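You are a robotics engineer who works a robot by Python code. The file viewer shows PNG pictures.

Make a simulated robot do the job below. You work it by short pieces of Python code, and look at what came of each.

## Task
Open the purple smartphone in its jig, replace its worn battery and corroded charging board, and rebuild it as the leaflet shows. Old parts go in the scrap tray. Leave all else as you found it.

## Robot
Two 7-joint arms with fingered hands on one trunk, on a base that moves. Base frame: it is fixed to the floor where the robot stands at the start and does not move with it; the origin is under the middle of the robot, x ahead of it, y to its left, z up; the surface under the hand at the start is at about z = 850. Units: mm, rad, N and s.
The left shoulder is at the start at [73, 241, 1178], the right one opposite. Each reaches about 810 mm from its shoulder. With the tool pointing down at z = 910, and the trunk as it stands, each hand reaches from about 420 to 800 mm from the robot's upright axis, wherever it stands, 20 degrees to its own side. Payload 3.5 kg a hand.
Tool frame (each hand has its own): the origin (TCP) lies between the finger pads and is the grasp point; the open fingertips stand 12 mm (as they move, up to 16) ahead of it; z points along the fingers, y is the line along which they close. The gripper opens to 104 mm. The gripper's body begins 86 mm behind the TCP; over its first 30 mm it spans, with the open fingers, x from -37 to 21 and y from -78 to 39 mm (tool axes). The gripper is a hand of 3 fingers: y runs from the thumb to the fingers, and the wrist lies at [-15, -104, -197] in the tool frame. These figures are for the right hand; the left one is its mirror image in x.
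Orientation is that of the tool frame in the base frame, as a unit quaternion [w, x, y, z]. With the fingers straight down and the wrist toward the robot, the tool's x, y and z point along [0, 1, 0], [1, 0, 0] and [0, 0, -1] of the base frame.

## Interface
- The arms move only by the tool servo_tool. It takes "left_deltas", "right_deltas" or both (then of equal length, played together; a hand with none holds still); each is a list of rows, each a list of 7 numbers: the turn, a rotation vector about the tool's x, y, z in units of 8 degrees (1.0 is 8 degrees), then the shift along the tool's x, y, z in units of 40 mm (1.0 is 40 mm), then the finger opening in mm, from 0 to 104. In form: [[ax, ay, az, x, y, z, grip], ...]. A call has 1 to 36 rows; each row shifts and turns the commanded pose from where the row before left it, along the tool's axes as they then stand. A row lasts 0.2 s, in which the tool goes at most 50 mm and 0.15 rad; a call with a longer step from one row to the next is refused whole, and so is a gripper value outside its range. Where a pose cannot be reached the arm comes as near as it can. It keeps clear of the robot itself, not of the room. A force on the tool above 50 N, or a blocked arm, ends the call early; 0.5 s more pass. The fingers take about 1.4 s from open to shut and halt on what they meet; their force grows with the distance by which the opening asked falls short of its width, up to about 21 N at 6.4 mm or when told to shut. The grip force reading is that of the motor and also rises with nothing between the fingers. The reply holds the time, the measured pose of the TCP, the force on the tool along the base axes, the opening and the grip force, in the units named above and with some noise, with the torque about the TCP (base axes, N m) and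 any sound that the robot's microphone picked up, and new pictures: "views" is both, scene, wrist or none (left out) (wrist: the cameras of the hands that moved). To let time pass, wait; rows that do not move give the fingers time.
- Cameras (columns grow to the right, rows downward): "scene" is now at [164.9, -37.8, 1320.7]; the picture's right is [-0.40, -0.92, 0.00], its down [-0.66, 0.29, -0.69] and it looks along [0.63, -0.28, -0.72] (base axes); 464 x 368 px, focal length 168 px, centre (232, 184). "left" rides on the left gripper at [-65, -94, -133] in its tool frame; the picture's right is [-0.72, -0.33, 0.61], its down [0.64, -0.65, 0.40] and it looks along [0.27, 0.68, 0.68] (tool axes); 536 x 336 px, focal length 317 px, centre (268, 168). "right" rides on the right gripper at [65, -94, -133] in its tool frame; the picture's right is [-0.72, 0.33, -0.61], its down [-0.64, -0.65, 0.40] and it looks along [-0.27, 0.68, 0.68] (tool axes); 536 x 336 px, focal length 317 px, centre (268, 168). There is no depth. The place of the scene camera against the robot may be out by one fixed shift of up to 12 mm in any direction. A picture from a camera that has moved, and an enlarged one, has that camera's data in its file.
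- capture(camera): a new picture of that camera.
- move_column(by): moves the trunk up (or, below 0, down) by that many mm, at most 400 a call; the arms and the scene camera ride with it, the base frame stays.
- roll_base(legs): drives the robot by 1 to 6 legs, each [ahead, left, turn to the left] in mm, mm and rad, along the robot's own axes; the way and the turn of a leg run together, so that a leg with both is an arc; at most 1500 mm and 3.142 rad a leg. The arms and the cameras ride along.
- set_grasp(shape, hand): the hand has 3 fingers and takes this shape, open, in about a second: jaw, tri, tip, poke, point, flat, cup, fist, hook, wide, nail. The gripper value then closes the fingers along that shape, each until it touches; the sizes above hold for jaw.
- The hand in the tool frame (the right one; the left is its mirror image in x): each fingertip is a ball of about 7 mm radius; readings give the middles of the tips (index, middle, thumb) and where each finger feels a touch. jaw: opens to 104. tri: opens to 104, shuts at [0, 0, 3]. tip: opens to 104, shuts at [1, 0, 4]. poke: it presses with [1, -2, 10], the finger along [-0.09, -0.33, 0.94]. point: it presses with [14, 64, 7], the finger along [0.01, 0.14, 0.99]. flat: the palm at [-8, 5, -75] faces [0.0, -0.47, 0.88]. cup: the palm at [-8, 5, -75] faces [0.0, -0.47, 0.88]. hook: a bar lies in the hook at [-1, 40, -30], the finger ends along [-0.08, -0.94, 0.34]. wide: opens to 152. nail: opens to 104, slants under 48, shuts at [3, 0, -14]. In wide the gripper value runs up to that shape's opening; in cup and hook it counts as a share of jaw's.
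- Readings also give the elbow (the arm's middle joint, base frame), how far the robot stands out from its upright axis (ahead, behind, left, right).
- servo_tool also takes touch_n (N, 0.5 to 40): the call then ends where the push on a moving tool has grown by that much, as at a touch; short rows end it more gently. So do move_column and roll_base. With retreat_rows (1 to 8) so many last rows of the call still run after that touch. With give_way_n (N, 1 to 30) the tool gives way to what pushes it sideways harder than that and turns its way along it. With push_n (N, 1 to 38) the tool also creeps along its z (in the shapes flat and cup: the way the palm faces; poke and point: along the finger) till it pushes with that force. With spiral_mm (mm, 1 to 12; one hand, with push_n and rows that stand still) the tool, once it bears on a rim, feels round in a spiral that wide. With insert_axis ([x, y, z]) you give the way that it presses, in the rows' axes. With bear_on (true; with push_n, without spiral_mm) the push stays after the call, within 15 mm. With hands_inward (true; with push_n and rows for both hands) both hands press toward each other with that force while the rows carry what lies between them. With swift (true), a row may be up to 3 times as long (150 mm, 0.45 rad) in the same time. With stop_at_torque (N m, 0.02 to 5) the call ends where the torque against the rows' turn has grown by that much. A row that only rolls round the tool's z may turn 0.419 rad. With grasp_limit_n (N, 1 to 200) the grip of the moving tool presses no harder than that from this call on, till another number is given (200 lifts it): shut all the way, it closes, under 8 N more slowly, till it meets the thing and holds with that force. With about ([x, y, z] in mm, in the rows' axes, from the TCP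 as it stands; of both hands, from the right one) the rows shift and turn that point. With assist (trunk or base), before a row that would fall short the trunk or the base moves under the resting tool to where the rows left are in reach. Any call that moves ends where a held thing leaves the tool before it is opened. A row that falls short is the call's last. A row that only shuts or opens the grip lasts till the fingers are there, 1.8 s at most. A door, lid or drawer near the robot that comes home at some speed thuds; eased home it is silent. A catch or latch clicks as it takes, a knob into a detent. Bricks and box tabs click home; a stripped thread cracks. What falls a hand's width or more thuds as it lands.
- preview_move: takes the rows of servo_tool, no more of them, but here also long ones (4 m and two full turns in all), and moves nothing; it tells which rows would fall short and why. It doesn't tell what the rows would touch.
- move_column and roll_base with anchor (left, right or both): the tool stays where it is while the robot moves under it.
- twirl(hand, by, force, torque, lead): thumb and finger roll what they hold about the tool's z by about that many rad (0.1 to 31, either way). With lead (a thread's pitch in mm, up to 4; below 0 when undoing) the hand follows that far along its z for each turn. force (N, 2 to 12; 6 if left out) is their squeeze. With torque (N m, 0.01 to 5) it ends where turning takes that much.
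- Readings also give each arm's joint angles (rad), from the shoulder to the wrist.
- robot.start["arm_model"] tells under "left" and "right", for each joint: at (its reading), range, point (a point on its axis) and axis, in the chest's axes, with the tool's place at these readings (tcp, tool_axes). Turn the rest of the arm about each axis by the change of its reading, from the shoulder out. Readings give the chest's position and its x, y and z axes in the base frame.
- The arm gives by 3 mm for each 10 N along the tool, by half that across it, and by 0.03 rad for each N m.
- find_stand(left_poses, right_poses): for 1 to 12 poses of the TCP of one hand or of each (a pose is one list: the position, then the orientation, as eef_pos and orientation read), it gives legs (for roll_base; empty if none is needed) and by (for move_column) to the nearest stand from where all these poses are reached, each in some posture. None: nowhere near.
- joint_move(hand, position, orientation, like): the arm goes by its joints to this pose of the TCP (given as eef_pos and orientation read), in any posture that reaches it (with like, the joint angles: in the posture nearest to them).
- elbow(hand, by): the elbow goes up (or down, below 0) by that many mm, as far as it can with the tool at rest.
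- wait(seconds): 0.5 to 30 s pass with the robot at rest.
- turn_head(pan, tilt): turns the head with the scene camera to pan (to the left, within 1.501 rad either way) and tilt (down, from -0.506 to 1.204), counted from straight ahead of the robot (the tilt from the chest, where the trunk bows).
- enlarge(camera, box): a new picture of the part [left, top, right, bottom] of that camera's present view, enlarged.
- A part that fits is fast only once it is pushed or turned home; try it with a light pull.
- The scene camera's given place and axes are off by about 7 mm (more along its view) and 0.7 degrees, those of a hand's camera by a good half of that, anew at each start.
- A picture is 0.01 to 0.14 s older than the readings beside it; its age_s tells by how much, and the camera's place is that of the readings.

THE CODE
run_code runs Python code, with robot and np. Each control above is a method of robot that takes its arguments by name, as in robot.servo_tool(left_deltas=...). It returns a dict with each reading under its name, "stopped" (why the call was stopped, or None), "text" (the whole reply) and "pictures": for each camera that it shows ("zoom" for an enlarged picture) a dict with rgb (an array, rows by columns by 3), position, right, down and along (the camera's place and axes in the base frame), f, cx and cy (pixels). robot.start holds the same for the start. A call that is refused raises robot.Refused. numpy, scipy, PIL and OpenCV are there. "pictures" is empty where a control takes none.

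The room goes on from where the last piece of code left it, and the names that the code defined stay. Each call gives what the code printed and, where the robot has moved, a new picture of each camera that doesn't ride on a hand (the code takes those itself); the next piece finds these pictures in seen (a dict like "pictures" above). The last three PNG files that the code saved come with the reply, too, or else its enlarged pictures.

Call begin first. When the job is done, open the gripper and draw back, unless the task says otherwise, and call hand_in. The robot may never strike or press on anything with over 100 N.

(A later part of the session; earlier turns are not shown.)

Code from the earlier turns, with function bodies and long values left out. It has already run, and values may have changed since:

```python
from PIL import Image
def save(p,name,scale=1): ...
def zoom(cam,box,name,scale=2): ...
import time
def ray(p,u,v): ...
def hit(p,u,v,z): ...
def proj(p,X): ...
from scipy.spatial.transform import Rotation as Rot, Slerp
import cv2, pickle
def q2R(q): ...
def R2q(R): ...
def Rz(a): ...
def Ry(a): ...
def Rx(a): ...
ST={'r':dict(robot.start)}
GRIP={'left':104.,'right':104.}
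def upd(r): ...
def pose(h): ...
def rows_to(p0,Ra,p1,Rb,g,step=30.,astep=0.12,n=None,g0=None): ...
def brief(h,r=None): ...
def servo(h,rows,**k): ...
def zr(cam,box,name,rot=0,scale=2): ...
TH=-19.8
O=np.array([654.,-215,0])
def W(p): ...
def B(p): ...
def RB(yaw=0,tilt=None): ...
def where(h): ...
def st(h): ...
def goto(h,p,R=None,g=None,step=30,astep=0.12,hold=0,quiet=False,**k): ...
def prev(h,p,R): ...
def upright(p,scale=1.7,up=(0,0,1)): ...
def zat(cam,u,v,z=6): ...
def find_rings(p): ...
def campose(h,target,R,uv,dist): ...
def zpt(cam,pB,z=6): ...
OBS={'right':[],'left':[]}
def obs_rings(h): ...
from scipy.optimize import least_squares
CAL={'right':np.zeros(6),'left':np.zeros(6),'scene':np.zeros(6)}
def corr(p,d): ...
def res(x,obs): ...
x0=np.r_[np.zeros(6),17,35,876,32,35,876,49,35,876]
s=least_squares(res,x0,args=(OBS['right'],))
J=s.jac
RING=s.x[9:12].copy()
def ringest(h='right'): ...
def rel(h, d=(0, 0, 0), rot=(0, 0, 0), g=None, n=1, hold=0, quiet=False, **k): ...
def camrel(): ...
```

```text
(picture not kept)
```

```python
goto('right',[-60,-80,1020],RB(45))
r=upd(robot.roll_base(legs=[[65,15,0]])); print(r['robot x, y, heading'],r['stopped'],r['stands out']); st('right'); st('left')
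r=upd(robot.turn_head(pan=0.0,tilt=0.95))
r=upd(robot.set_grasp(shape='nail',hand='left'))
for yaw in (0,90,-60):
  for p in ([70,0,890],[-80,0,890],[0,130,880],[-60,-280,880],[200,-290,910]):
    p0,Ra=pose('right'); rows=rows_to(p0,Ra,W(p),RB(yaw),40,45,0.14)
    print(yaw,p,robot.preview_move(right_deltas=rows)['text'].split('\nright fingertips')[0][:200])
```

```text
right t=65.8 p=[ -60.3  -81.4 1020. ] ypr=[45.  0.  0.] F=[-0.1  0.1  0.4] gap=40.8 gf=0.0 stop=None
[179.7, -47.4, -0.347] None [560.0, 240.0, 579.0, 464.0]
right t=67.1 p=[   2.6  -66.8 1018.6] ypr=[44.9  0.1  0.1] F=[ 0.6 -0.5 -0.8] gap=40.8 gf=0.0 stop=None
left t=67.1 p=[ -26.4  296.4 1129.3] ypr=[-40.2  -0.1  -0. ] F=[0.1 0.4 0.4] gap=103.8 gf=0.0 stop=None
0 [70, 0, 890] every row is in reach
0 [-80, 0, 890] every row is in reach
0 [0, 130, 880] every row is in reach
0 [-60, -280, 880] every row is in reach
0 [200, -290, 910] every row is in reach
90 [70, 0, 890] every row is in reach
90 [-80, 0, 890] every row is in reach
90 [0, 130, 880] every row is in reach
90 [-60, -280, 880] every row is in reach
90 [200, -290, 910] right hand would fall short: row 6, 7, 8 (row 6: the arm is stretched; short by 4.0 mm and 0.017 rad; no clear posture reaches the last pose from here; it does with the base 100.0 mm ahead and 0.0 to 
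-60 [70, 0, 890] every row is in reach
-60 [-80, 0, 890] every row is in reach
-60 [0, 130, 880] right hand would fall short: row 13, 14 (row 13: joint 2 at its end (1 is at the shoulder); short by 16.0 mm and 0.122 rad; no clear posture reaches the last pose from here; it does with the base 71.0
-60 [-60, -280, 880] every row is in reach
-60 [200, -290, 910] every row is in reach
at 69 s; pictures: scene
```

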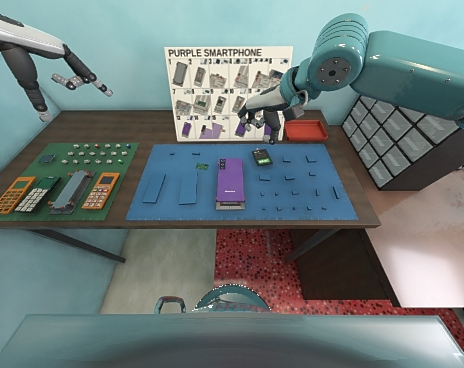

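```python
CMD={h:pose(h) for h in ('left','right')}
def servo(h,rows,**k):
    r=robot.servo_tool(**{h+'_deltas':rows},**k); upd(r); GRIP[h]=rows[-1][6]
    p,R=CMD[h]
    for w in rows:
        p=p+R@np.array(w[3:6])*40; R=R@Rot.from_rotvec(np.array(w[:3])*np.radians(8)).as_matrix()
    pm,Rm=pose(h)
    if r['stopped'] or 'out of reach' in r['text'] or k.get('push_n') or k.get('give_way_n') or k.get('about') or np.linalg.norm(pm-p)>8: CMD[h]=(pm,Rm)
    else:
        if np.linalg.norm(r[h+'_ft_force'])<2.0 and sum(np.linalg.norm(w[3:6]) for w in rows)>0.3:
            p=p+0.3*(pm-p); R=R@Rot.from_rotvec(0.3*Rot.from_matrix(R.T@Rm).as_rotvec()).as_matrix()
        CMD[h]=(p,R)
    return r
def goto(h,p,R=None,g=None,step=30,astep=0.12,hold=0,quiet=False,**k):
    p0,Ra=CMD[h]
    if R is None: R=Ra
    if g is None: g=GRIP[h]
    rows=rows_to(p0,Ra,W(p),R,g,step,astep)+[[0,0,0,0,0,0,g]]*hold
    for i in range(0,len(rows),36):
        r=servo(h,rows[i:i+36],**k)
        if r['stopped']: break
    if not quiet: st(h)
    return r
def blank(): Image.new('RGB',(4,4)).save('n.png')
def calrun(h,plan):
    for yaw,t,uv,d in plan:
        R=RB(yaw,t); p=campose(h,RING,R,uv,d)
        if p[2]<925 or p[0]>110 or p[0]<-140: print('skip',yaw,p.round()); continue
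        p0,Ra=pose(h); tx=robot.preview_move(**{h+'_deltas':rows_to(p0,Ra,W(p),R,40,45,0.14)})['text']
        if 'every row' not in tx: print('unreach',yaw,p.round()); continue
        r=goto(h,p,R,g=40,hold=4,quiet=True)
        if r['stopped']: st(h); break
        print(obs_rings(h), p.round(1), (where(h)[0]-p).round(1))
rng=np.random.default_rng(1)
plan=[]
for yaw in np.r_[np.linspace(45,95,6),np.linspace(90,-50,18)]:
    for tries in range(200):
        t=Ry(rng.uniform(-12,20))@Rx(rng.uniform(-15,15)); uv=(rng.uniform(60,230),rng.uniform(45,280)); d=rng.uniform(190,380)
        if uv[1]>220 and uv[0]>190: continue
        p=campose('right',RING,RB(yaw,t),uv,d)
        if 935<p[2]<1060 and -110<p[0]<80 and -150<p[1]<70: plan.append((yaw,t,uv,d)); break
calrun('right',plan)
s=least_squares(res,x0,args=(OBS['right'],),loss='soft_l1',f_scale=0.7); print(s.x, np.std(s.fun)); J=s.jac; print(np.sqrt(np.diag(np.linalg.inv(J.T@J)))*np.std(s.fun)*1.8)
print(s.fun.reshape(-1,6)[:,2:4].T)
blank()
```

```text
3 [ 70.4 -73.5 957.6] [ 0.7  0.5 -0.1]
3 [  36.2   17.6 1033.7] [ 0.3  0.  -0. ]
3 [  6.7 -80.8 978.9] [-0.4  1.5 -0.9]
3 [  76.2  -64.5 1034.9] [ 0.9  0.6 -0. ]
3 [  47.3  -61.8 1036.8] [ 0.8 -0.6  0.9]
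3 [  72.8   16.9 1012.5] [-0.3 -0.5  1.5]
3 [ 50.3 -34.3 981.3] [ 0.7 -0.9  0.9]
3 [ 56.4 -44.  993.4] [-1.5 -0.3 -0.2]
3 [ 62.2  67.  975. ] [ 0.3  0.3 -0.3]
3 [  69.9  -31.6 1035.7] [-0.8 -0.4  0.2]
3 [   5.6  -54.3 1054.7] [ 1.   0.3 -0.6]
3 [  17.6  -39.6 1004.7] [ 0.6 -0.7 -0.2]
3 [ 77.7 -31.9 987.3] [0.8 1.2 0.1]
3 [ 70.3  -0.9 958.5] [-0.7 -0.9 -2. ]
3 [  42.8  -89.1 1005.1] [-0.5  1.   0. ]
3 [  33.5   -1.5 1013.6] [ 0.3 -1.3  0.5]
3 [ -19.4    4.1 1028.7] [ 1.6 -0.4  0.9]
3 [-28.8 -37.4 977.5] [0.2 0.4 0.2]
3 [-64.3 -47.3 951.2] [-0.8  0.2  0.1]
3 [-76.1 -81.8 965.4] [0.4 1.2 0.9]
3 [ -49.9    6.3 1036.4] [-0.9 -0.   0.6]
3 [-81.  -48.4 995.5] [ 0.  -0.2 -0.4]
3 [  35.3  -14.  1006.2] [ 0.9 -0.8 -0.2]
3 [-82.1   0.3 937.1] [ 0.  -1.6 -1.8]
[  0.46  -2.57   6.11  -5.05   1.62   2.12  15.65  29.06 885.82  29.64  29.12 885.79  46.13  29.2  885.74] 0.644195292587471
[1.18 1.18 0.76 3.96 3.78 2.97 0.32 0.29 0.97 0.34 0.3  0.98 0.37 0.31 0.98]
[[-0.41 -0.27  0.85 -0.12 -0.02  0.11  0.83 -0.2  -0.13 -0.34  0.93 -0.6  -0.79 -0.08  0.14  1.17  0.2  -0.39 -0.49  0.7  -0.22 -0.14 -0.67 -0.1   1.35  0.43
   0.34  0.22  0.13 -1.43 -0.02  0.26  0.81 -0.58 -0.79]
 [ 0.31 -0.21  0.87 -0.83 -0.5   0.84 -0.18 -0.14  0.81 -1.7   1.04 -0.01  0.89 -0.59 -0.03 -0.19  1.2  -0.45 -0.65 -0.    1.07 -1.18 -0.51  0.78  0.31 -0.68
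   0.72 -0.03 -0.63 -0.81 -0.3   0.47  0.27  0.06  0.02]]
at 109 s; pictures: scene
```

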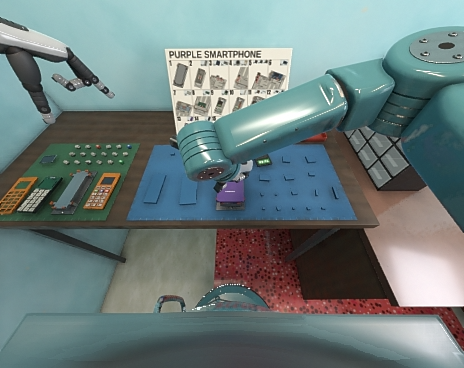

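```python
CAL['right']=s.x[:6].copy(); RINGS=s.x[6:].reshape(3,3).copy(); RING=RINGS[1].copy()
goto('right',[-70,-120,1020],RB(20)); goto('right',[-60,-270,1040],RB(30))
CMD['left']=pose('left')
goto('left',[-20,120,1040],RB(-40),g=40)
plan=[]
for yaw in np.r_[np.linspace(-45,-95,8),np.linspace(-90,30,18)]:
    for tries in range(200):
        t=Ry(rng.uniform(-12,20))@Rx(rng.uniform(-15,15)); uv=(536-rng.uniform(60,230),rng.uniform(45,280)); d=rng.uniform(190,380)
        if uv[1]>220 and uv[0]<536-190: continue
        p=campose('left',RING,RB(yaw,t),uv,d)
        if 935<p[2]<1060 and -110<p[0]<80 and -30<p[1]<170: plan.append((yaw,t,uv,d)); break
calrun('left',plan)
s=least_squares(res,x0,args=(OBS['left'],),loss='soft_l1',f_scale=0.7); print(s.x, np.std(s.fun)); J=s.jac; print(np.sqrt(np.diag(np.linalg.inv(J.T@J)))*np.std(s.fun)*1.8)
goto('left',[-30,130,1040],RB(-30)); goto('left',[-60,280,1060],RB(-40))
```

```text
right t=111.5 p=[ -70.5 -118.8 1019. ] ypr=[20.  -0.2  0.5] F=[0.7 0.5 0.4] gap=40.8 gf=0.1 stop=None
right t=113.2 p=[ -60.5 -269.1 1040.1] ypr=[29.9 -0.1 -0.2] F=[ 0.2 -0.5  0.6] gap=40.8 gf=0.0 stop=None
left t=115.1 p=[ -20.3  119.9 1039.2] ypr=[-40.2   0.    0. ] F=[ 0.4 -0.1 -0.3] gap=40.5 gf=0.0 stop=None
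3 [  52.2  143.6 1028.9] [0.5 1.4 0.9]
3 [ 51.  126.6 954.9] [-0.1  0.3 -0.5]
3 [  37.5   73.1 1039. ] [-0.   0.1 -0. ]
3 [  40.5   56.2 1044.3] [0.1 2.2 2.6]
3 [ 71.1 105.5 986.7] [ 0.  -0.6 -0.4]
3 [  76.4   58.8 1036.7] [0.2 1.9 0.1]
3 [ 60.1  24.2 992.5] [0.8 0.5 0.5]
3 [ 41.8  11.7 946.3] [-0.8 -1.   0.1]
3 [  78.8  140.4 1003.8] [ 0.3  0.7 -0.8]
3 [ 73.  103.3 959.3] [-0.4 -1.9 -0.7]
3 [ 69.9  51.4 937.9] [0.5 0.6 0.5]
3 [  51.3   29.6 1057.3] [-0.2  0.7  0.6]
3 [   6.8  139.3 1048.9] [ 0.6  0.5 -0.7]
3 [   9.1   45.7 1012.3] [ 0.6 -1.7  1.3]
3 [   4.1  167.4 1011.2] [-1.1 -1.  -0.5]
3 [  29.2   21.7 1054.9] [-1.8  0.7  0.4]
3 [ -22.   115.6 1023.4] [ 0.6 -0.4  0.6]
3 [   0.   145.6 1016.8] [-0.6 -1.  -1.7]
3 [  49.   115.7 1030.5] [ 0.6 -0.1 -0.8]
3 [ 31.2  76.8 942.8] [-0.3  0.4 -0.1]
3 [  11.    64.5 1012.9] [ 0.   1.4 -0.5]
3 [ 46.2  71.  980.4] [-0.4 -0.8  0.5]
3 [ 22.4  84.6 984.3] [0.1 0.6 1.9]
2 [ 39.7  90.5 939.3] [ 0.6 -0.7 -0.1]
3 [-45.4  48.2 968.4] [1.6 0.6 0.3]
3 [-58.   -9.8 974. ] [1.6 0.4 0.3]
[  1.64   3.33   0.17  -2.03  -6.55   0.5   14.52  29.93 884.3   28.52  30.02 884.31  45.02  30.12 884.33] 0.6186673234766419
[1.27 1.29 0.84 3.74 3.81 3.15 0.37 0.36 1.07 0.38 0.36 1.06 0.41 0.36 1.05]
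left t=161.6 p=[ -29.6  130.3 1039.6] ypr=[-30.2   0.2  -0.2] F=[-0.2  0.7 -0.8] gap=40.6 gf=0.1 stop=None
left t=163.3 p=[ -60.4  278.2 1060.2] ypr=[-39.9  -0.1  -0. ] F=[-0.5 -0.4  0.7] gap=40.6 gf=0.1 stop=None
at 163 s; pictures: scene, fail.png
```

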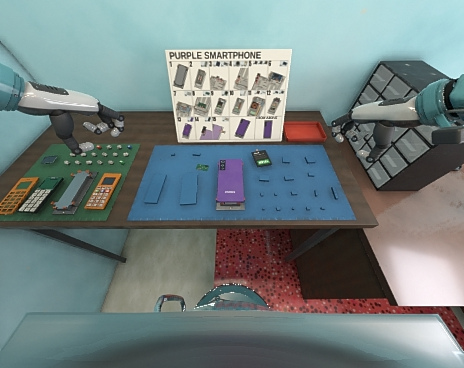

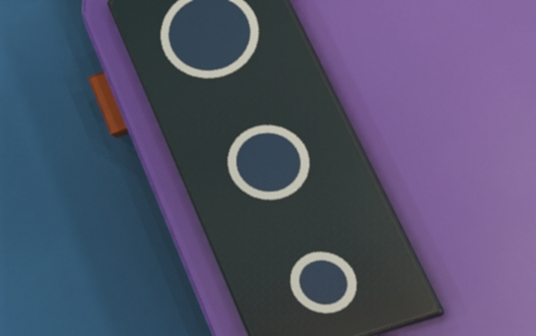

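```python
from PIL import ImageDraw
CAL['left']=s.x[:6].copy(); RINGS_L=s.x[6:].reshape(3,3).copy()
def big(cam,box=None,z=4,zs=(855,890),px=None):
    w,h=(464,368) if cam=='scene' else (536,336)
    P0=robot.capture(camera=cam)['pictures'][cam]; P=corr(P0,CAL[cam])
    if px is None:
        pts=np.array([proj(P,W([u,v,zz])) for u in box[:2] for v in box[2:] for zz in zs])
        lo=np.maximum(np.floor(pts.min(0))-2,0); hi=np.minimum(np.ceil(pts.max(0))+2,[w,h])
    else: lo=np.array(px[:2],float); hi=np.array(px[2:],float)
    tw,th=w/z,h/z
    nx=int(np.ceil((hi[0]-lo[0])/tw-1e-6)); ny=int(np.ceil((hi[1]-lo[1])/th-1e-6))
    canvas=cv2.resize(P0['rgb'],(w*z,h*z),interpolation=cv2.INTER_CUBIC)
    for j in range(ny):
        for i in range(nx):
            l=min(lo[0]+i*tw,w-tw); t=min(lo[1]+j*th,h-th); l=round(l*z)/z; t=round(t*z)/z
            q=robot.enlarge(camera=cam,box=[float(l),float(t),float(l+tw),float(t+th)])['pictures']['zoom']
            X=int(round(P0['cx']*z-q['cx'])); Y=int(round(P0['cy']*z-q['cy']))
            canvas[Y:Y+h,X:X+w]=q['rgb']
    P=dict(P); P.update(rgb=canvas,f=q['f'],cx=P0['cx']*z,cy=P0['cy']*z,cam=cam,raw={k:P0[k] for k in ('position','right','down','along')},zz=z)
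    return P
def projN(p,XB):
    XB=np.asarray(XB,float); X=XB@Rz(TH).T+O; d=X-p['position']; w=d@p['along']
    return np.stack([p['cx']+p['f']*(d@p['right'])/w,p['cy']+p['f']*(d@p['down'])/w],-1)
def warp(p,box,z,res):
    u0,u1,v0,v1=box
    us=u1-(np.arange(int(round((u1-u0)*res)))+.5)/res; vs=v1-(np.arange(int(round((v1-v0)*res)))+.5)/res
    U,V=np.meshgrid(us,vs,indexing='ij'); uv=projN(p,np.stack([U,V,np.full_like(U,z)],-1))-0.5
    return cv2.remap(p['rgb'],uv[...,0].astype(np.float32),uv[...,1].astype(np.float32),cv2.INTER_CUBIC)
def ortho(p,box,z,res,name=None,grid=10,marks=(),rects=(),gamma=1.0):
    u0,u1,v0,v1=box; a=warp(p,box,z,res)
    if gamma!=1: a=(255*(a/255.)**gamma).astype(np.uint8)
    im=Image.fromarray(a); d=ImageDraw.Draw(im)
    f=lambda u,v:((v1-v)*res-.5,(u1-u)*res-.5)
    gu=np.arange(np.ceil(u0/grid)*grid,u1+1e-6,grid); gv=np.arange(np.ceil(v0/grid)*grid,v1+1e-6,grid)
    for u in gu:
        d.text((1,f(u,0)[1]-5),f'{u:g}',fill=(255,255,0))
        for v in gv:
            x,y=f(u,v); d.line([x-2,y,x+2,y],fill=(255,255,0)); d.line([x,y-2,x,y+2],fill=(255,255,0))
    for v in gv: d.text((f(0,v)[0]-8,1),f'{v:g}',fill=(255,255,0))
    for m in marks:
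        x,y=f(m[0],m[1]); d.line([x-7,y,x+7,y],fill=(255,0,0)); d.line([x,y-7,x,y+7],fill=(255,0,0))
    for r_ in rects:
        d.line([f(*q[:2]) for q in list(r_)+[r_[0]]],fill=(255,0,0))
    if name: im.save(name)
    return im
def rect(u0,u1,v0,v1): return [(u0,v0),(u0,v1),(u1,v1),(u1,v0)]
def side(ims,name):
    w=sum(i.width for i in ims)+4*(len(ims)-1); h=max(i.height for i in ims); o=Image.new('RGB',(w,h)); x=0
    for i in ims: o.paste(i,(x,0)); x+=i.width+4
    o.save(name)
t0=time.time()
SC=big('scene',[-150,200,-360,300],z=5); print(time.time()-t0)
ortho(SC,[-160,220,-380,330],858,1.7,'a.png',grid=20)
R=RB(10,Ry(-20)); p=campose('right',[-15,0,884],R,(130,140),290); print(p)
goto('right',[-40,-100,1040],RB(10)); goto('right',p,R,hold=4)
P1=big('right',[-115,85,-50,50],z=4); ortho(P1,[-120,90,-55,55],884,5,'b.png')
```

```text
2.785478115081787
[ -96.31 -101.25  970.26]
right t=165.0 p=[ -41.6 -100.9 1040.7] ypr=[10.  -0.1 -0.1] F=[-0.   0.1 -0.2] gap=40.8 gf=0.0 stop=None
right t=166.1 p=[ -78.8 -100.9  991.5] ypr=[ 10.3 -13.8  -2.6] F=[-0.1  0.8  0.3] gap=40.8 gf=0.1 stop=None right hand out of reach, approached as far as the arm can: row 3 (row 3: joint 4 at its end (1 is at the shoulder); short by 27.0 mm and 0.105 rad)
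at 166 s; pictures: scene, a.png, b.png
```

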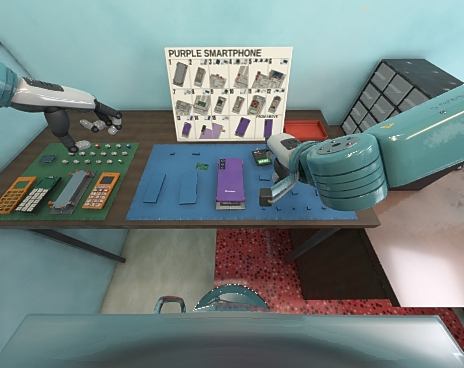

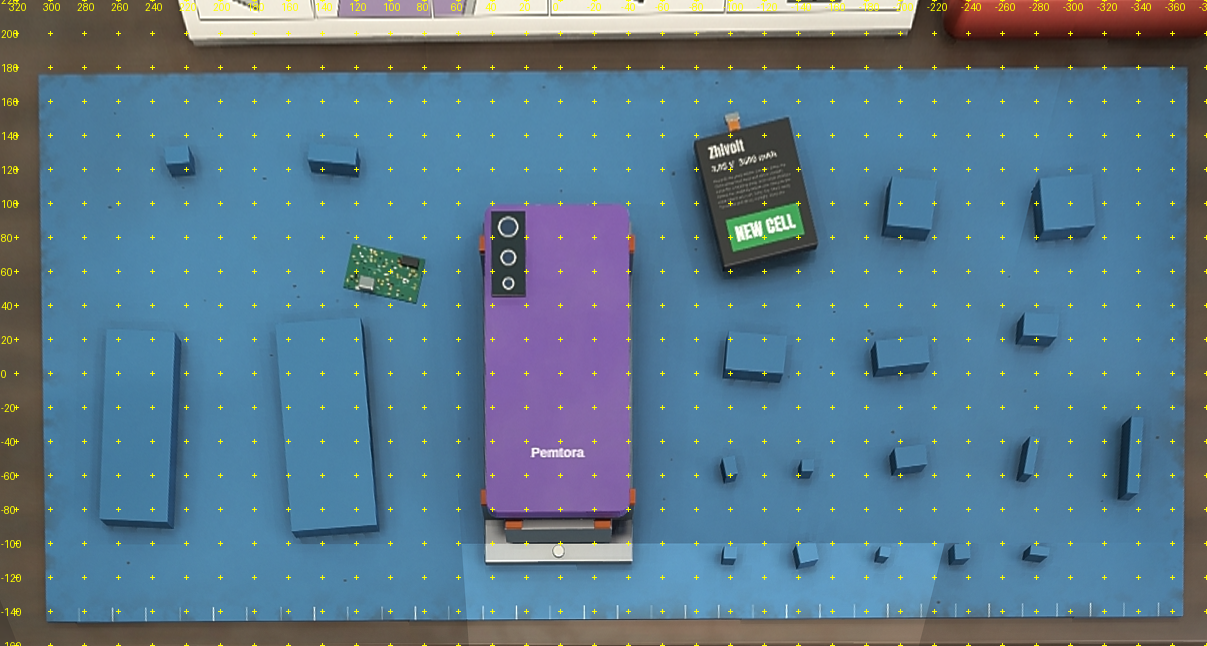

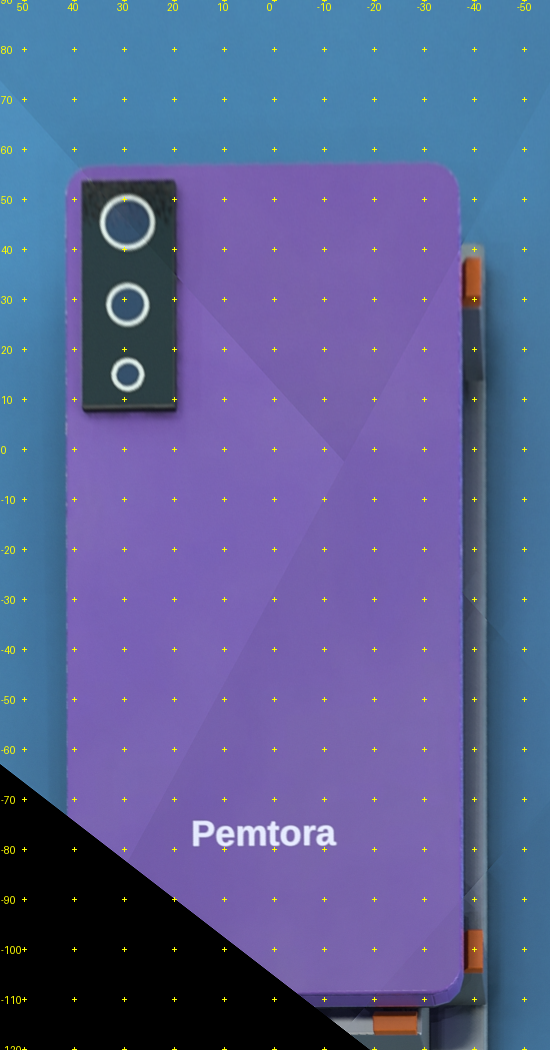

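```python
goto('right',[-25,0,940],RB(0),g=20,hold=3)
RL=RB(-90,Rx(-40))
print(Rz(TH).T@RL)
p=campose('left',[-25,0,945],RL,(400,168),260); print(p)
prev('left',p,RL)
```

```text
right t=167.9 p=[-24.8   0.7 938.8] ypr=[ 0.1 -0.2  0. ] F=[-0.4  0.5  0.3] gap=19.1 gf=0.1 stop=None
[[ 1.    0.   -0.  ]
 [ 0.   -0.77 -0.64]
 [-0.    0.64 -0.77]]
[ 47.17  86.97 991.78]
every row is in reach
left fingertips at the last pose, as now bent (base frame): [[722.0, -158.0, 1019.0], [746.0, -120.0, 1025.0], [736.0, -118.0, 985.0]]
at 168 s; pictures: scene
```

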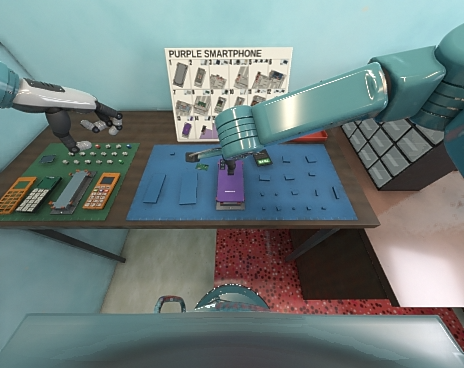

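```python
RL=RB(-90,Rx(-48))
p=campose('left',[-25,0,945],RL,(420,168),320); print(p)
goto('left',[0,220,1030],RL); goto('left',p,RL,hold=3)
print(ST['r']['right_fingertips'],ST['r']['left_elbow'])
def view(P,c,half,res,name=None,up=(0,0,1)):
    # virtual upright picture, looking at bench point c; half = (half width, half height) mm; res px/mm at c
    X=W(c); a=X-P['position']; a/=np.linalg.norm(a); upw=Rz(TH)@np.array(up,float)
    r_=np.cross(a,upw); r_/=np.linalg.norm(r_); dn=np.cross(a,r_)
    xs=(np.arange(int(2*half[0]*res))+.5)/res-half[0]; ys=(np.arange(int(2*half[1]*res))+.5)/res-half[1]
    Xs,Ys=np.meshgrid(xs,ys); pts=X+Xs[...,None]*r_+Ys[...,None]*dn
    uv=projN(P,(pts-O)@Rz(TH))-0.5
    im=Image.fromarray(cv2.remap(P['rgb'],uv[...,0].astype(np.float32),uv[...,1].astype(np.float32),cv2.INTER_CUBIC))
    D=np.linalg.norm(X-P['position'])
    im.info['cam']=dict(position=P['position'],right=r_,down=dn,along=a,f=D*res,cx=half[0]*res,cy=half[1]*res)
    if name: im.save(name)
    return im
def look(cam,c,half=(35,25),res=10,name=None,z=6,up=(0,0,1),marks=()):
    m=max(half); P=big(cam,[c[0]-m*.8,c[0]+m*.8,c[1]-m*.8,c[1]+m*.8],z=z,zs=(c[2]-half[1],c[2]+half[1]))
    im=view(P,c,half,res,None,up); d=ImageDraw.Draw(im)
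    for mk in marks:
        x,y=proj(im.info['cam'],W(mk)); d.line([x-6,y,x+6,y],fill=(255,0,0)); d.line([x,y-6,x,y+6],fill=(255,0,0))
    if name: im.save(name)
    im.info['P']=P
    return im
def tips(h):
    p,R=pose(h); return [B(p+R@np.array(t)) for t in ST['r'][h+'_fingertips']]
print(tips('right'))
look('left',[-25,0,960],(50,35),9,'a.png',marks=tips('right')+[where('right')[0]])
```

```text
[  61.76  148.33 1001.94]
left t=170.4 p=[  -1.7  220.7 1029.4] ypr=[-90.1 -48.    0.1] F=[ 0.2 -0.2  0. ] gap=40.6 gf=0.0 stop=None
left t=171.9 p=[  60.2  148.6 1001.6] ypr=[-89.8 -47.9  -0.1] F=[ 0.1 -0.1  0. ] gap=40.6 gf=0.1 stop=None
[[2.7, 17.5, -14.5], [-9.0, -3.5, -46.3], [2.5, -17.9, -15.2]] [600.7, 232.3, 1072.8]
[array([ -7.35,   3.15, 953.15]), array([-28.42,  -8.61, 984.89]), array([-42.76,   2.88, 953.75])]
at 172 s; pictures: scene, a.png
```

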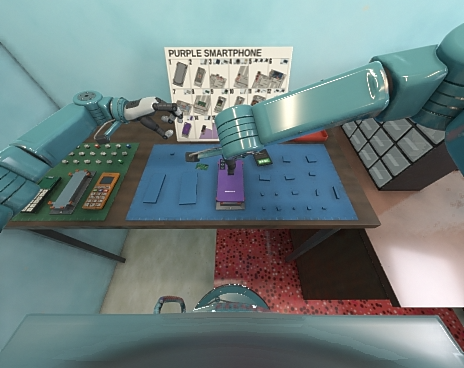

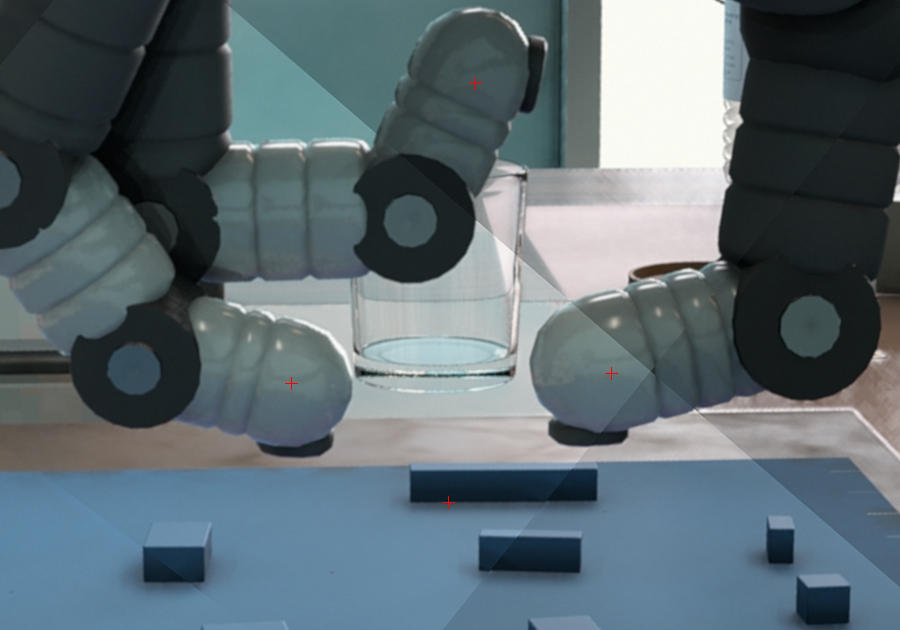

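```python
def grip(h,g,n=1,**k):
    r=servo(h,[[0,0,0,0,0,0,g]]*n,**k); return r
ims=[]
for g in (0,8,46):
    grip('right',g,3,grasp_limit_n=5); print(g,ST['r']['right_finger_gap'],ST['r']['right_fingertips'])
    ims.append(look('left',[-25,0,958],(50,22),6,marks=tips('right')+[where('right')[0]],z=4))
def stack(ims,name):
    h=sum(i.height for i in ims)+4*(len(ims)-1); w=max(i.width for i in ims); o=Image.new('RGB',(w,h)); y=0
    for i in ims: o.paste(i,(0,y)); y+=i.height+4
    if name: o.save(name)
    return o
A=stack(ims,None)
ims=[]
for sh,g in (('tip',20),('tip',78),('jaw',78)):
    upd(robot.set_grasp(shape=sh,hand='right')); grip('right',g,3); print(sh,g,ST['r']['right_finger_gap'],ST['r']['right_fingertips'])
    ims.append(look('left',[-25,0,945],(62,27),4.9,marks=tips('right')+[where('right')[0]],z=4))
side([A,stack(ims,None)],'a.png')
```

```text
0 0.0 [[4.6, 4.4, -14.3], [-9.8, -3.9, -51.9], [3.1, -7.6, -14.9]]
8 9.2 [[3.3, 11.9, -14.2], [-9.1, -4.1, -48.5], [3.3, -11.5, -15.5]]
46 44.7 [[1.2, 29.9, -13.7], [-9.9, -4.3, -47.5], [1.1, -30.7, -15.0]]
tip 20 19.8 [[0.0, 17.1, 3.5], [-9.9, -4.3, -47.5], [-0.1, -18.0, 3.0]]
tip 78 78.4 [[0.5, 44.9, 4.3], [-9.9, -4.3, -47.5], [0.4, -47.1, 3.1]]
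jaw 78 76.6 [[6.4, 45.6, 3.7], [-11.0, 47.8, 4.3], [-0.3, -47.2, 2.6]]
at 184 s; pictures: scene, a.png
```

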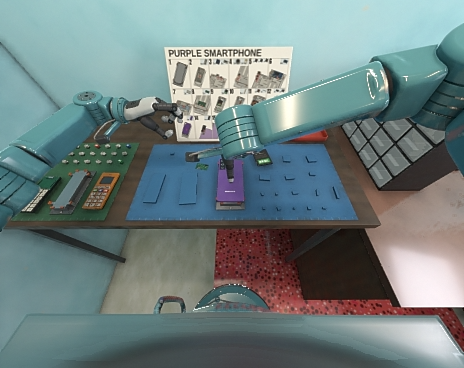

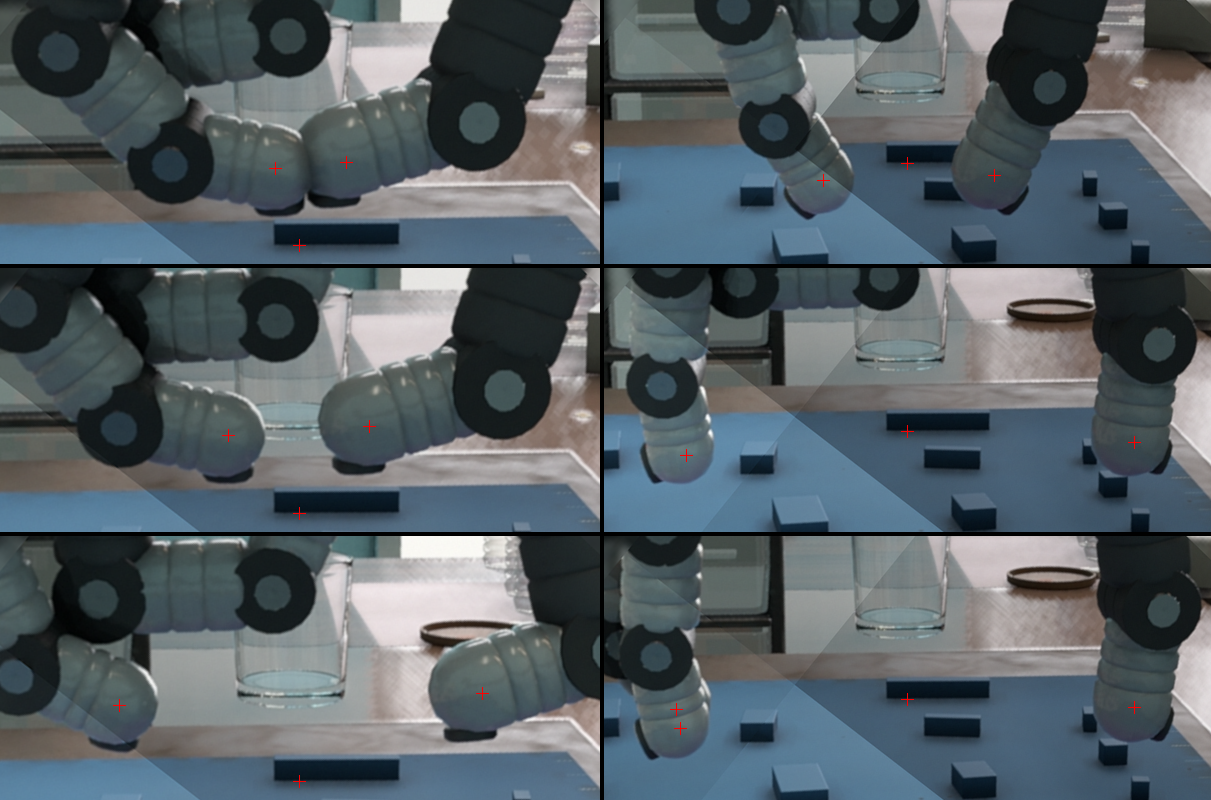

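```python
upd(robot.set_grasp(shape='nail',hand='right')); grip('right',20,2)
goto('right',[-40,-70,930],RB(0))
RL=RB(-90,Rx(-50))
p=campose('left',[-25,41,880],RL,(440,168),300); print(p)
goto('left',p,RL,hold=3)
ims=[look('left',[20,41,876],(50,18),10),look('left',[-75,41,876],(50,18),10)]
stack(ims,'a.png')
def Fm(h,t=0.6):
    r=upd(robot.wait(seconds=t)); return Rz(TH).T@np.array(r[h+'_mean force'])
def touch(h,dz,n=1.5,step=0.8,d=(0,0,-1),**k):
    N=int(np.ceil(dz/step)); 
    while N>0:
        m=min(N,36); r=rel(h,np.array(d)*step*m,n=m,quiet=True,touch_n=n,**k); N-=m
        if r['stopped']: break
    st(h); return r
def rel(h,d=(0,0,0),rot=(0,0,0),g=None,n=1,hold=0,quiet=False,**k):
    p0,Ra=CMD[h]
    if g is None: g=GRIP[h]
    Rb=Rot.from_rotvec(Rz(TH)@np.radians(rot)).as_matrix()@Ra
    rows=rows_to(p0,Ra,p0+Rz(TH)@np.array(d,float),Rb,g,n=n)+[[0,0,0,0,0,0,g]]*hold
    r=servo(h,rows,**k)
    if not quiet: st(h)
    return r
goto('right',[-40,-70,865],RB(0),step=15,touch_n=3)
r=touch('right',25); print(r['text']); print(Fm('right'),where('right')[0],tips('right'))
im=look('left',[-40,-70,860],(50,25),8,'b.png')
```

```text
right t=188.7 p=[-39.3 -68.9 928. ] ypr=[ 0.1 -0.1  0.1] F=[0.7 0.  0.8] gap=19.6 gf=0.0 stop=None
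[ 71.9  168.58 936.87]
left t=190.0 p=[ 71.8 169.3 937.4] ypr=[-90.  -49.9  -0.1] F=[ 0.4  0.3 -0.4] gap=40.6 gf=0.0 stop=None
right t=193.0 p=[-38.6 -69.3 864.7] ypr=[ 0.1 -0.2  0. ] F=[-0.1 -0.4 -0.8] gap=19.6 gf=0.1 stop=None
right t=198.7 p=[-39.  -71.8 844.5] ypr=[ 0.1 -0.2  0. ] F=[-0.2 -0.1  0.4] gap=19.6 gf=0.1 stop=stopped in row 26 (right hand): the force on the tool changed by as much as was asked; the commanded pose now lies on the row's line, as far along as the tool got right_touch: [[5.1, 13.8, -7.0], -, -] stopped in row 26 (right hand): the force on the tool changed by as much as was asked; the commanded pose now lies on the row's line, as far along as the tool got
time_s: 198.7
left_eef_pos: [778.9, -80.0, 937.6]
left_orientation: [0.415, 0.893, -0.156, -0.073]
left_ft_force: [1.4, 0.1, -0.7]
left_moment: [-0.01, 0.04, 0.02]
left_finger_gap: 40.6
left_finger_force: 0.0
left_shape: nail
left_fingertips: [[-0.3, 26.8, -14.7], [9.5, -2.9, -47.1], [-1.1, -28.5, -15.1]]
left_joint angles: [1.183, 0.476, -0.874, 0.555, 2.482, -1.588, -1.763]
left_elbow: [603.7, 180.8, 1051.0]
right_eef_pos: [593.0, -269.3, 844.5]
right_orientation: [0.001, 0.818, 0.576, 0.001]
right_ft_force: [-0.2, 0.0, 0.4]
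right_moment: [-0.05, 0.01, -0.01]
right_finger_gap: 19.6
right_finger_force: 0.1
right_shape: nail
right_fingertips: [[3.2, 17.3, -13.7], [-9.4, -3.9, -46.6], [2.4, -17.7, -15.2]]
right_touch: [[5.1, 13.8, -7.0], -, -]
right_joint angles: [1.728, 0.387, -2.072, 2.03, 0.67, -1.286, 1.941]
right_elbow: [408.3, -486.0, 1166.0]
right joints allow a turn about the tool's z of: [1.571, -1.047]
trunk travel left (down, up): [-276.0, 478.0]
robot x, y, heading: [180.1, -47.4, -0.347]
stands out: [632.0, 240.0, 448.0, 399.0]
chest position: [228.8, -66.4, 1182.2]
chest axes: [[0.9307, -0.3348, -0.1472], [0.3384, 0.941, 0.0], [0.1385, -0.0498, 0.9891]]
head pan, tilt: [0.002, 0.948]
stopped in row 26 (right hand): the force on the tool changed by as much as was asked; the commanded pose now lies on the row's line, as far along as the tool got
[-0.29  0.06  0.5 ] [-38.97 -71.53 844.6 ] [array([-21.92, -69.41, 858.55]), array([-42.99, -80.96, 891.18]), array([-56.72, -69.17, 859.75])]
at 199 s; pictures: scene, a.png, b.png
```

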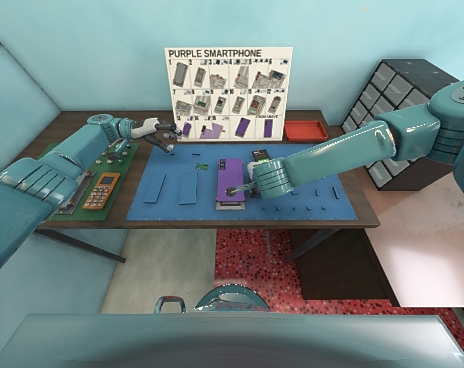

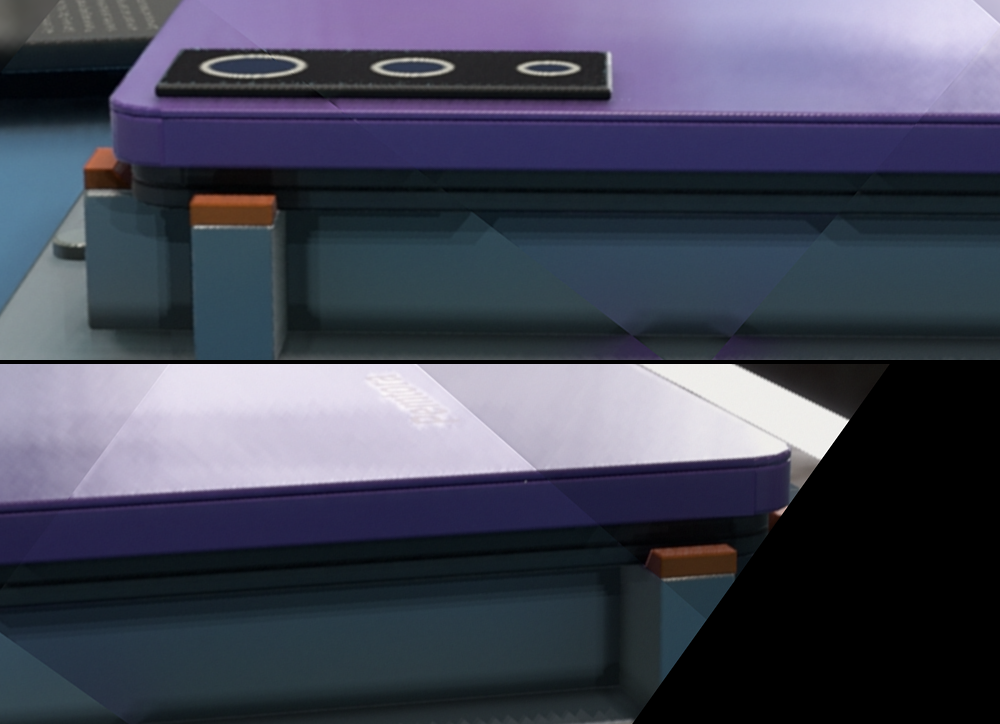

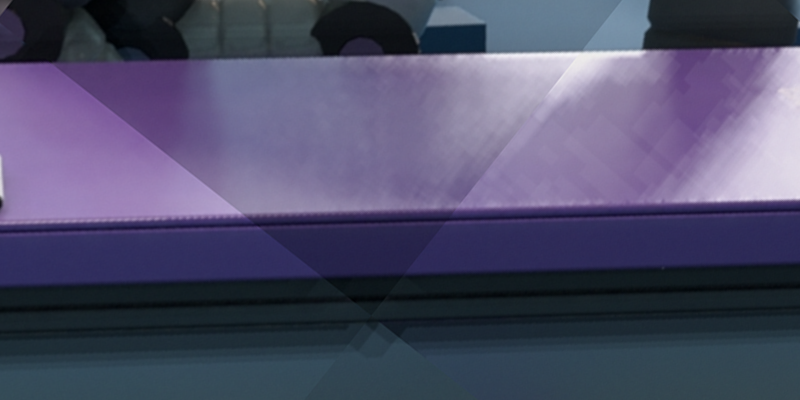

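```python
def st(h):
    r=ST['r']; p,e=where(h); F=Rz(TH).T@np.array(r.get(h+'_mean force',r[h+'_ft_force']))
    ex=[l[:160] for l in r['text'].split('\n') if not l.startswith(('time_s','left_e','right_e','left_o','right_o','left_f','right_f','left_m','right_m','left_s','right_s','left_j','right_j','trunk tr','robot x','stands out','chest','head pan','right joints','left joints'))]
    ex=[('TOUCHED' if 'changed by as much as was asked' in l else l) for l in ex]
    print(f"{h[0]} t={r['time_s']} p={p.round(1)} ypr={e.round(1)} F={F.round(1)} gap={r[h+'_finger_gap']} gf={r[h+'_finger_force']}", *ex)
goto('right',[-40,-70,905],RB(0))
goto('left',[50,230,960],RB(-90,Rx(-45)))
goto('right',[-25,2,905],RB(90))
goto('right',[-25,2,886],RB(90),touch_n=3)
r=touch('right',16,n=2); print(Fm('right'),where('right')[0],tips('right'),ST['r'].get('right_touch'))
goto('right',[-25,2,925],RB(90))
print(ST['r']['right_joint angles'])
```

```text
r t=200.4 p=[-39.7 -66.6 906.2] ypr=[ 0.1 -0.2  0. ] F=[-0.2  0.2 -0.5] gap=20.8 gf=0.1
l t=201.5 p=[ 51.2 231.3 959.4] ypr=[-89.7 -44.8   0.2] F=[-0.5 -0.2  0.2] gap=40.6 gf=0.0
r t=204.7 p=[-25.6   3.7 906.8] ypr=[89.9 -0.4  0.5] F=[ 0.1 -0.7 -0.7] gap=20.8 gf=0.1
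r t=206.0 p=[-24.2   2.6 886.6] ypr=[89.8  0.1 -0.1] F=[-0.5  0.3  0.4] gap=20.8 gf=0.1
r t=209.7 p=[-25.6   4.  877. ] ypr=[89.8  0.1 -0.1] F=[0.  0.5 1.5] gap=19.7 gf=0.0 right_touch: [[6.7, 13.7, -6.1], -, -] TOUCHED
[0.17 0.88 1.78] [-25.48   3.47 876.7 ] [array([-28.24,  21.71, 890.76]), array([-16.21,  -0.39, 923.33]), array([-27.49, -14.89, 891.93])] [[6.4, 12.7, -7.2], None, None]
r t=211.2 p=[-25.2   1.5 923.4] ypr=[90.2  0.   0.2] F=[ 0.1  0.1 -0.8] gap=19.6 gf=0.0
[1.782, 0.41, -1.85, 1.581, 2.002, -0.75, -0.618]
at 211 s; pictures: scene
```

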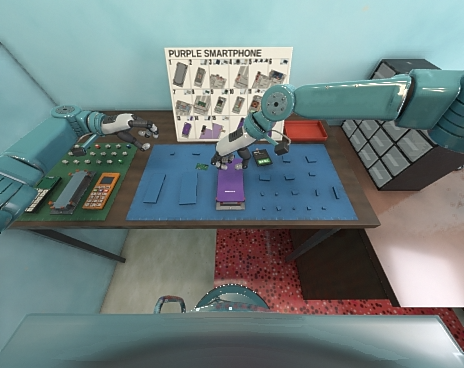

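```python
def res2(x):
    out=[]
    for h,k in (('right',0),('left',6)):
        c=np.array([x[12+k//3],x[13+k//3],885.3]); a=x[16]/1000
        for p,uv in OBS[h]:
            q=corr(p,x[k:k+6])
            for i,dd in enumerate((-14,0,16.5)):
                X=W(c+dd*np.array([np.cos(a),np.sin(a),0])); out+=list((proj(q,X)-uv[i])*np.linalg.norm(X-q['position'])/p['f'])
    return np.array(out)
s=least_squares(res2,np.r_[CAL['right'],CAL['left'],29,29,29,30,0],loss='soft_l1',f_scale=0.7); print(s.x,np.std(s.fun))
CAL['right']=s.x[:6].copy(); CAL['left']=s.x[6:12].copy(); RING=np.array([s.x[12],s.x[13],885.3])
goto('right',[-30,-130,1020],RB(60))
R=RB(0,Ry(15)); p=campose('left',[0,160,860],R,(410,168),340); print(p)
goto('left',[0,230,1030],RB(-20)); goto('left',p,R,hold=3)
PL=big('left',[-110,140,60,290],z=4,zs=(850,862)); a=ortho(PL,[-120,150,60,290],860,3.3,'a.png',grid=20)
R=RB(0,Ry(15)); p=campose('right',[0,-190,860],R,(130,168),380); print(p)
goto('right',p,R,hold=3)
PR=big('right',[-130,160,-350,-70],z=4,zs=(850,862)); a=ortho(PR,[-140,160,-350,-60],860,3,'b.png',grid=20)
```

```text
[ 0.13 -2.5   6.36 -5.36  1.85  2.02  0.9   2.59 -0.07 -3.4  -5.51  0.56 29.66 29.12 28.48 29.95  5.31] 0.6405110181135925
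r t=213.0 p=[ -29.1 -131.5 1019.1] ypr=[60.3 -0.4  0. ] F=[-0.1 -0.4 -0.3] gap=19.6 gf=0.0
[ -26.78  241.34 1036.47]
l t=215.8 p=[   0.1  229.  1031.6] ypr=[-19.6  -0.2   0.2] F=[ 0.4 -0.1 -0.3] gap=40.6 gf=0.1
l t=217.3 p=[ -25.9  241.4 1036. ] ypr=[ 0.  15.3  0.1] F=[ 0.1 -0.2  0.2] gap=40.6 gf=0.0
[ -39.1  -270.17 1074.7 ]
r t=219.8 p=[ -38.7 -272.3 1075.3] ypr=[ 0.  15.1  0.1] F=[-0.  -0.4  0.1] gap=19.6 gf=0.1
at 220 s; pictures: scene, a.png, b.png
```

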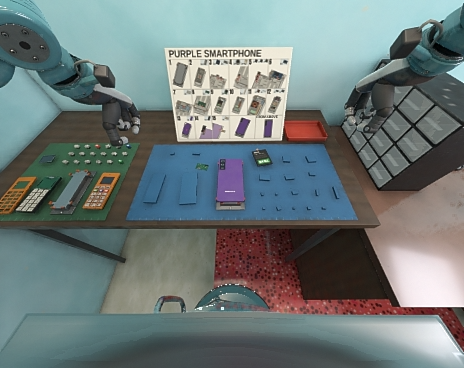

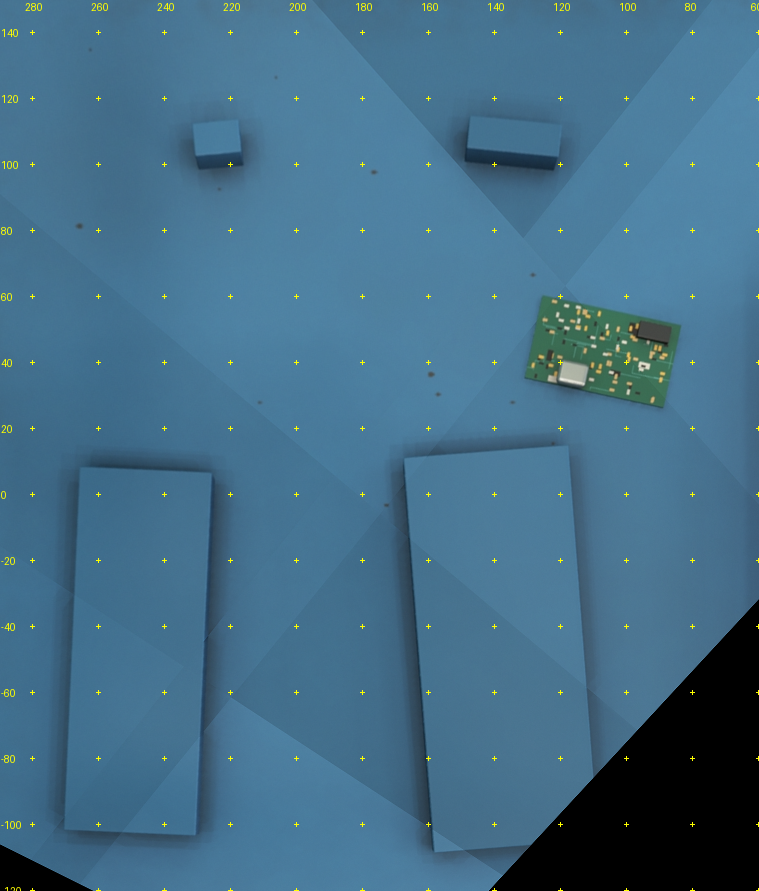

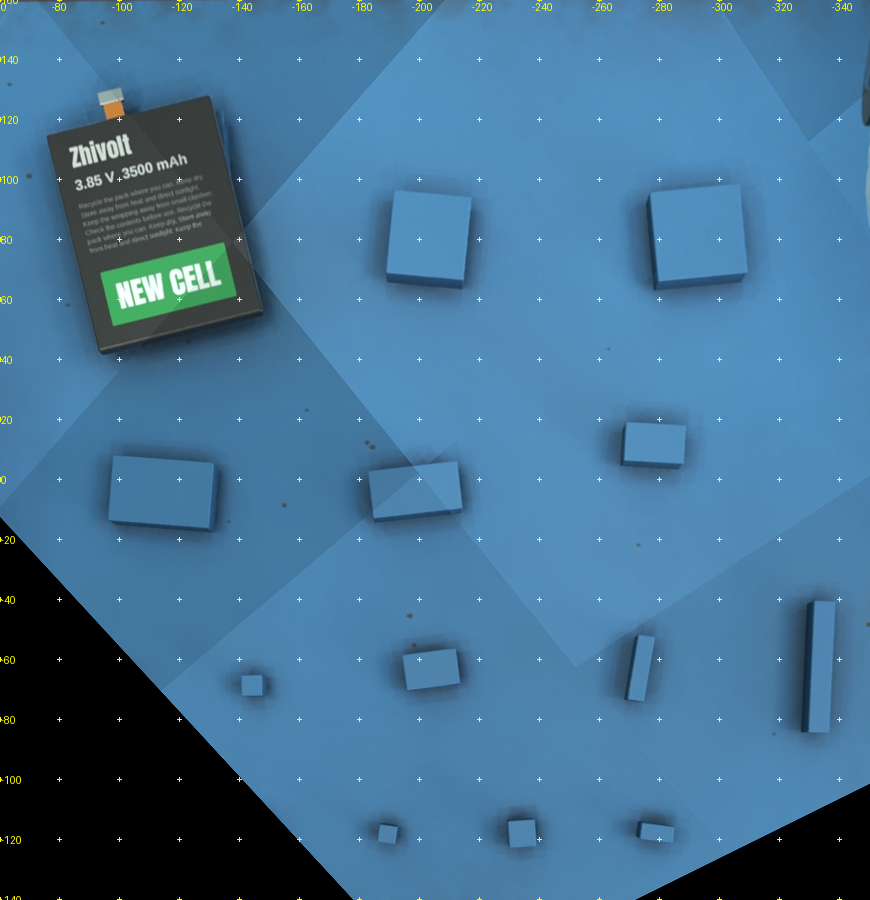

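```python
RR=RB(90,Rx(40)); p=campose('right',[-25,-20,880],RR,(110,168),340); print(p)
prev('right',p,RR)
goto('right',[20,-230,1030],RR); goto('right',p,RR)
upd(robot.set_grasp(shape='jaw',hand='left')); GRIP['left']=100
goto('left',[-47,248,950],RB(-90),g=100)
prev('left',[-47,248,866],RB(-90))
prev('left',[-25.5,2,884],RB(-90))
goto('left',[-26,2.5,930],RB(-90),hold=2)
goto('left',[-26,2.5,900],RB(-90),hold=2,touch_n=3)
print(tips('left'),ST['r']['left_joint angles'])
look('right',[-25,-20,885],(90,50),5,'a.png',z=3)
save(robot.capture(camera='left')['pictures']['left'],'b.png',1.5)
```

```text
[  67.11 -175.96  967.42]
every row is in reach
right fingertips at the last pose, as now bent (base frame): [[657.0, -397.0, 988.0], [655.0, -437.0, 1000.0], [648.0, -424.0, 966.0]]
r t=223.3 p=[  20.7 -229.4 1029.5] ypr=[ 90.4 -40.   -0.3] F=[ 0.1 -0.1  0.5] gap=19.6 gf=0.1
r t=224.7 p=[  66.3 -178.1  967.6] ypr=[ 90.1 -39.9  -0.1] F=[-0.5 -0.4 -1.2] gap=19.6 gf=0.1
l t=229.0 p=[-46.4 247.2 950.5] ypr=[-90.   -0.3   0.2] F=[ 0.6 -0.2  0. ] gap=97.0 gf=0.0
every row is in reach
left fingertips at the last pose, as now bent (base frame): [[669.0, -14.0, 861.0], [684.0, -23.0, 861.0], [713.0, 89.0, 864.0]]
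every row is in reach
left fingertips at the last pose, as now bent (base frame): [[606.0, -253.0, 879.0], [621.0, -262.0, 878.0], [650.0, -150.0, 881.0]]
l t=231.4 p=[-26.6   3.3 930.2] ypr=[-89.8  -0.1   0. ] F=[ 0.4 -0.6 -0.2] gap=97.0 gf=0.1
l t=233.1 p=[-26.5   2.7 899.2] ypr=[-89.8  -0.1   0. ] F=[0.1 0.1 0. ] gap=97.0 gf=0.0
[array([-31.67, -52.54, 894.71]), array([-15.16, -54.57, 895.62]), array([-26.69,  58.89, 897.89])] [1.365, 0.45, -1.349, 1.592, 1.574, -1.065, -0.546]
at 233 s; pictures: scene, a.png, b.png
```

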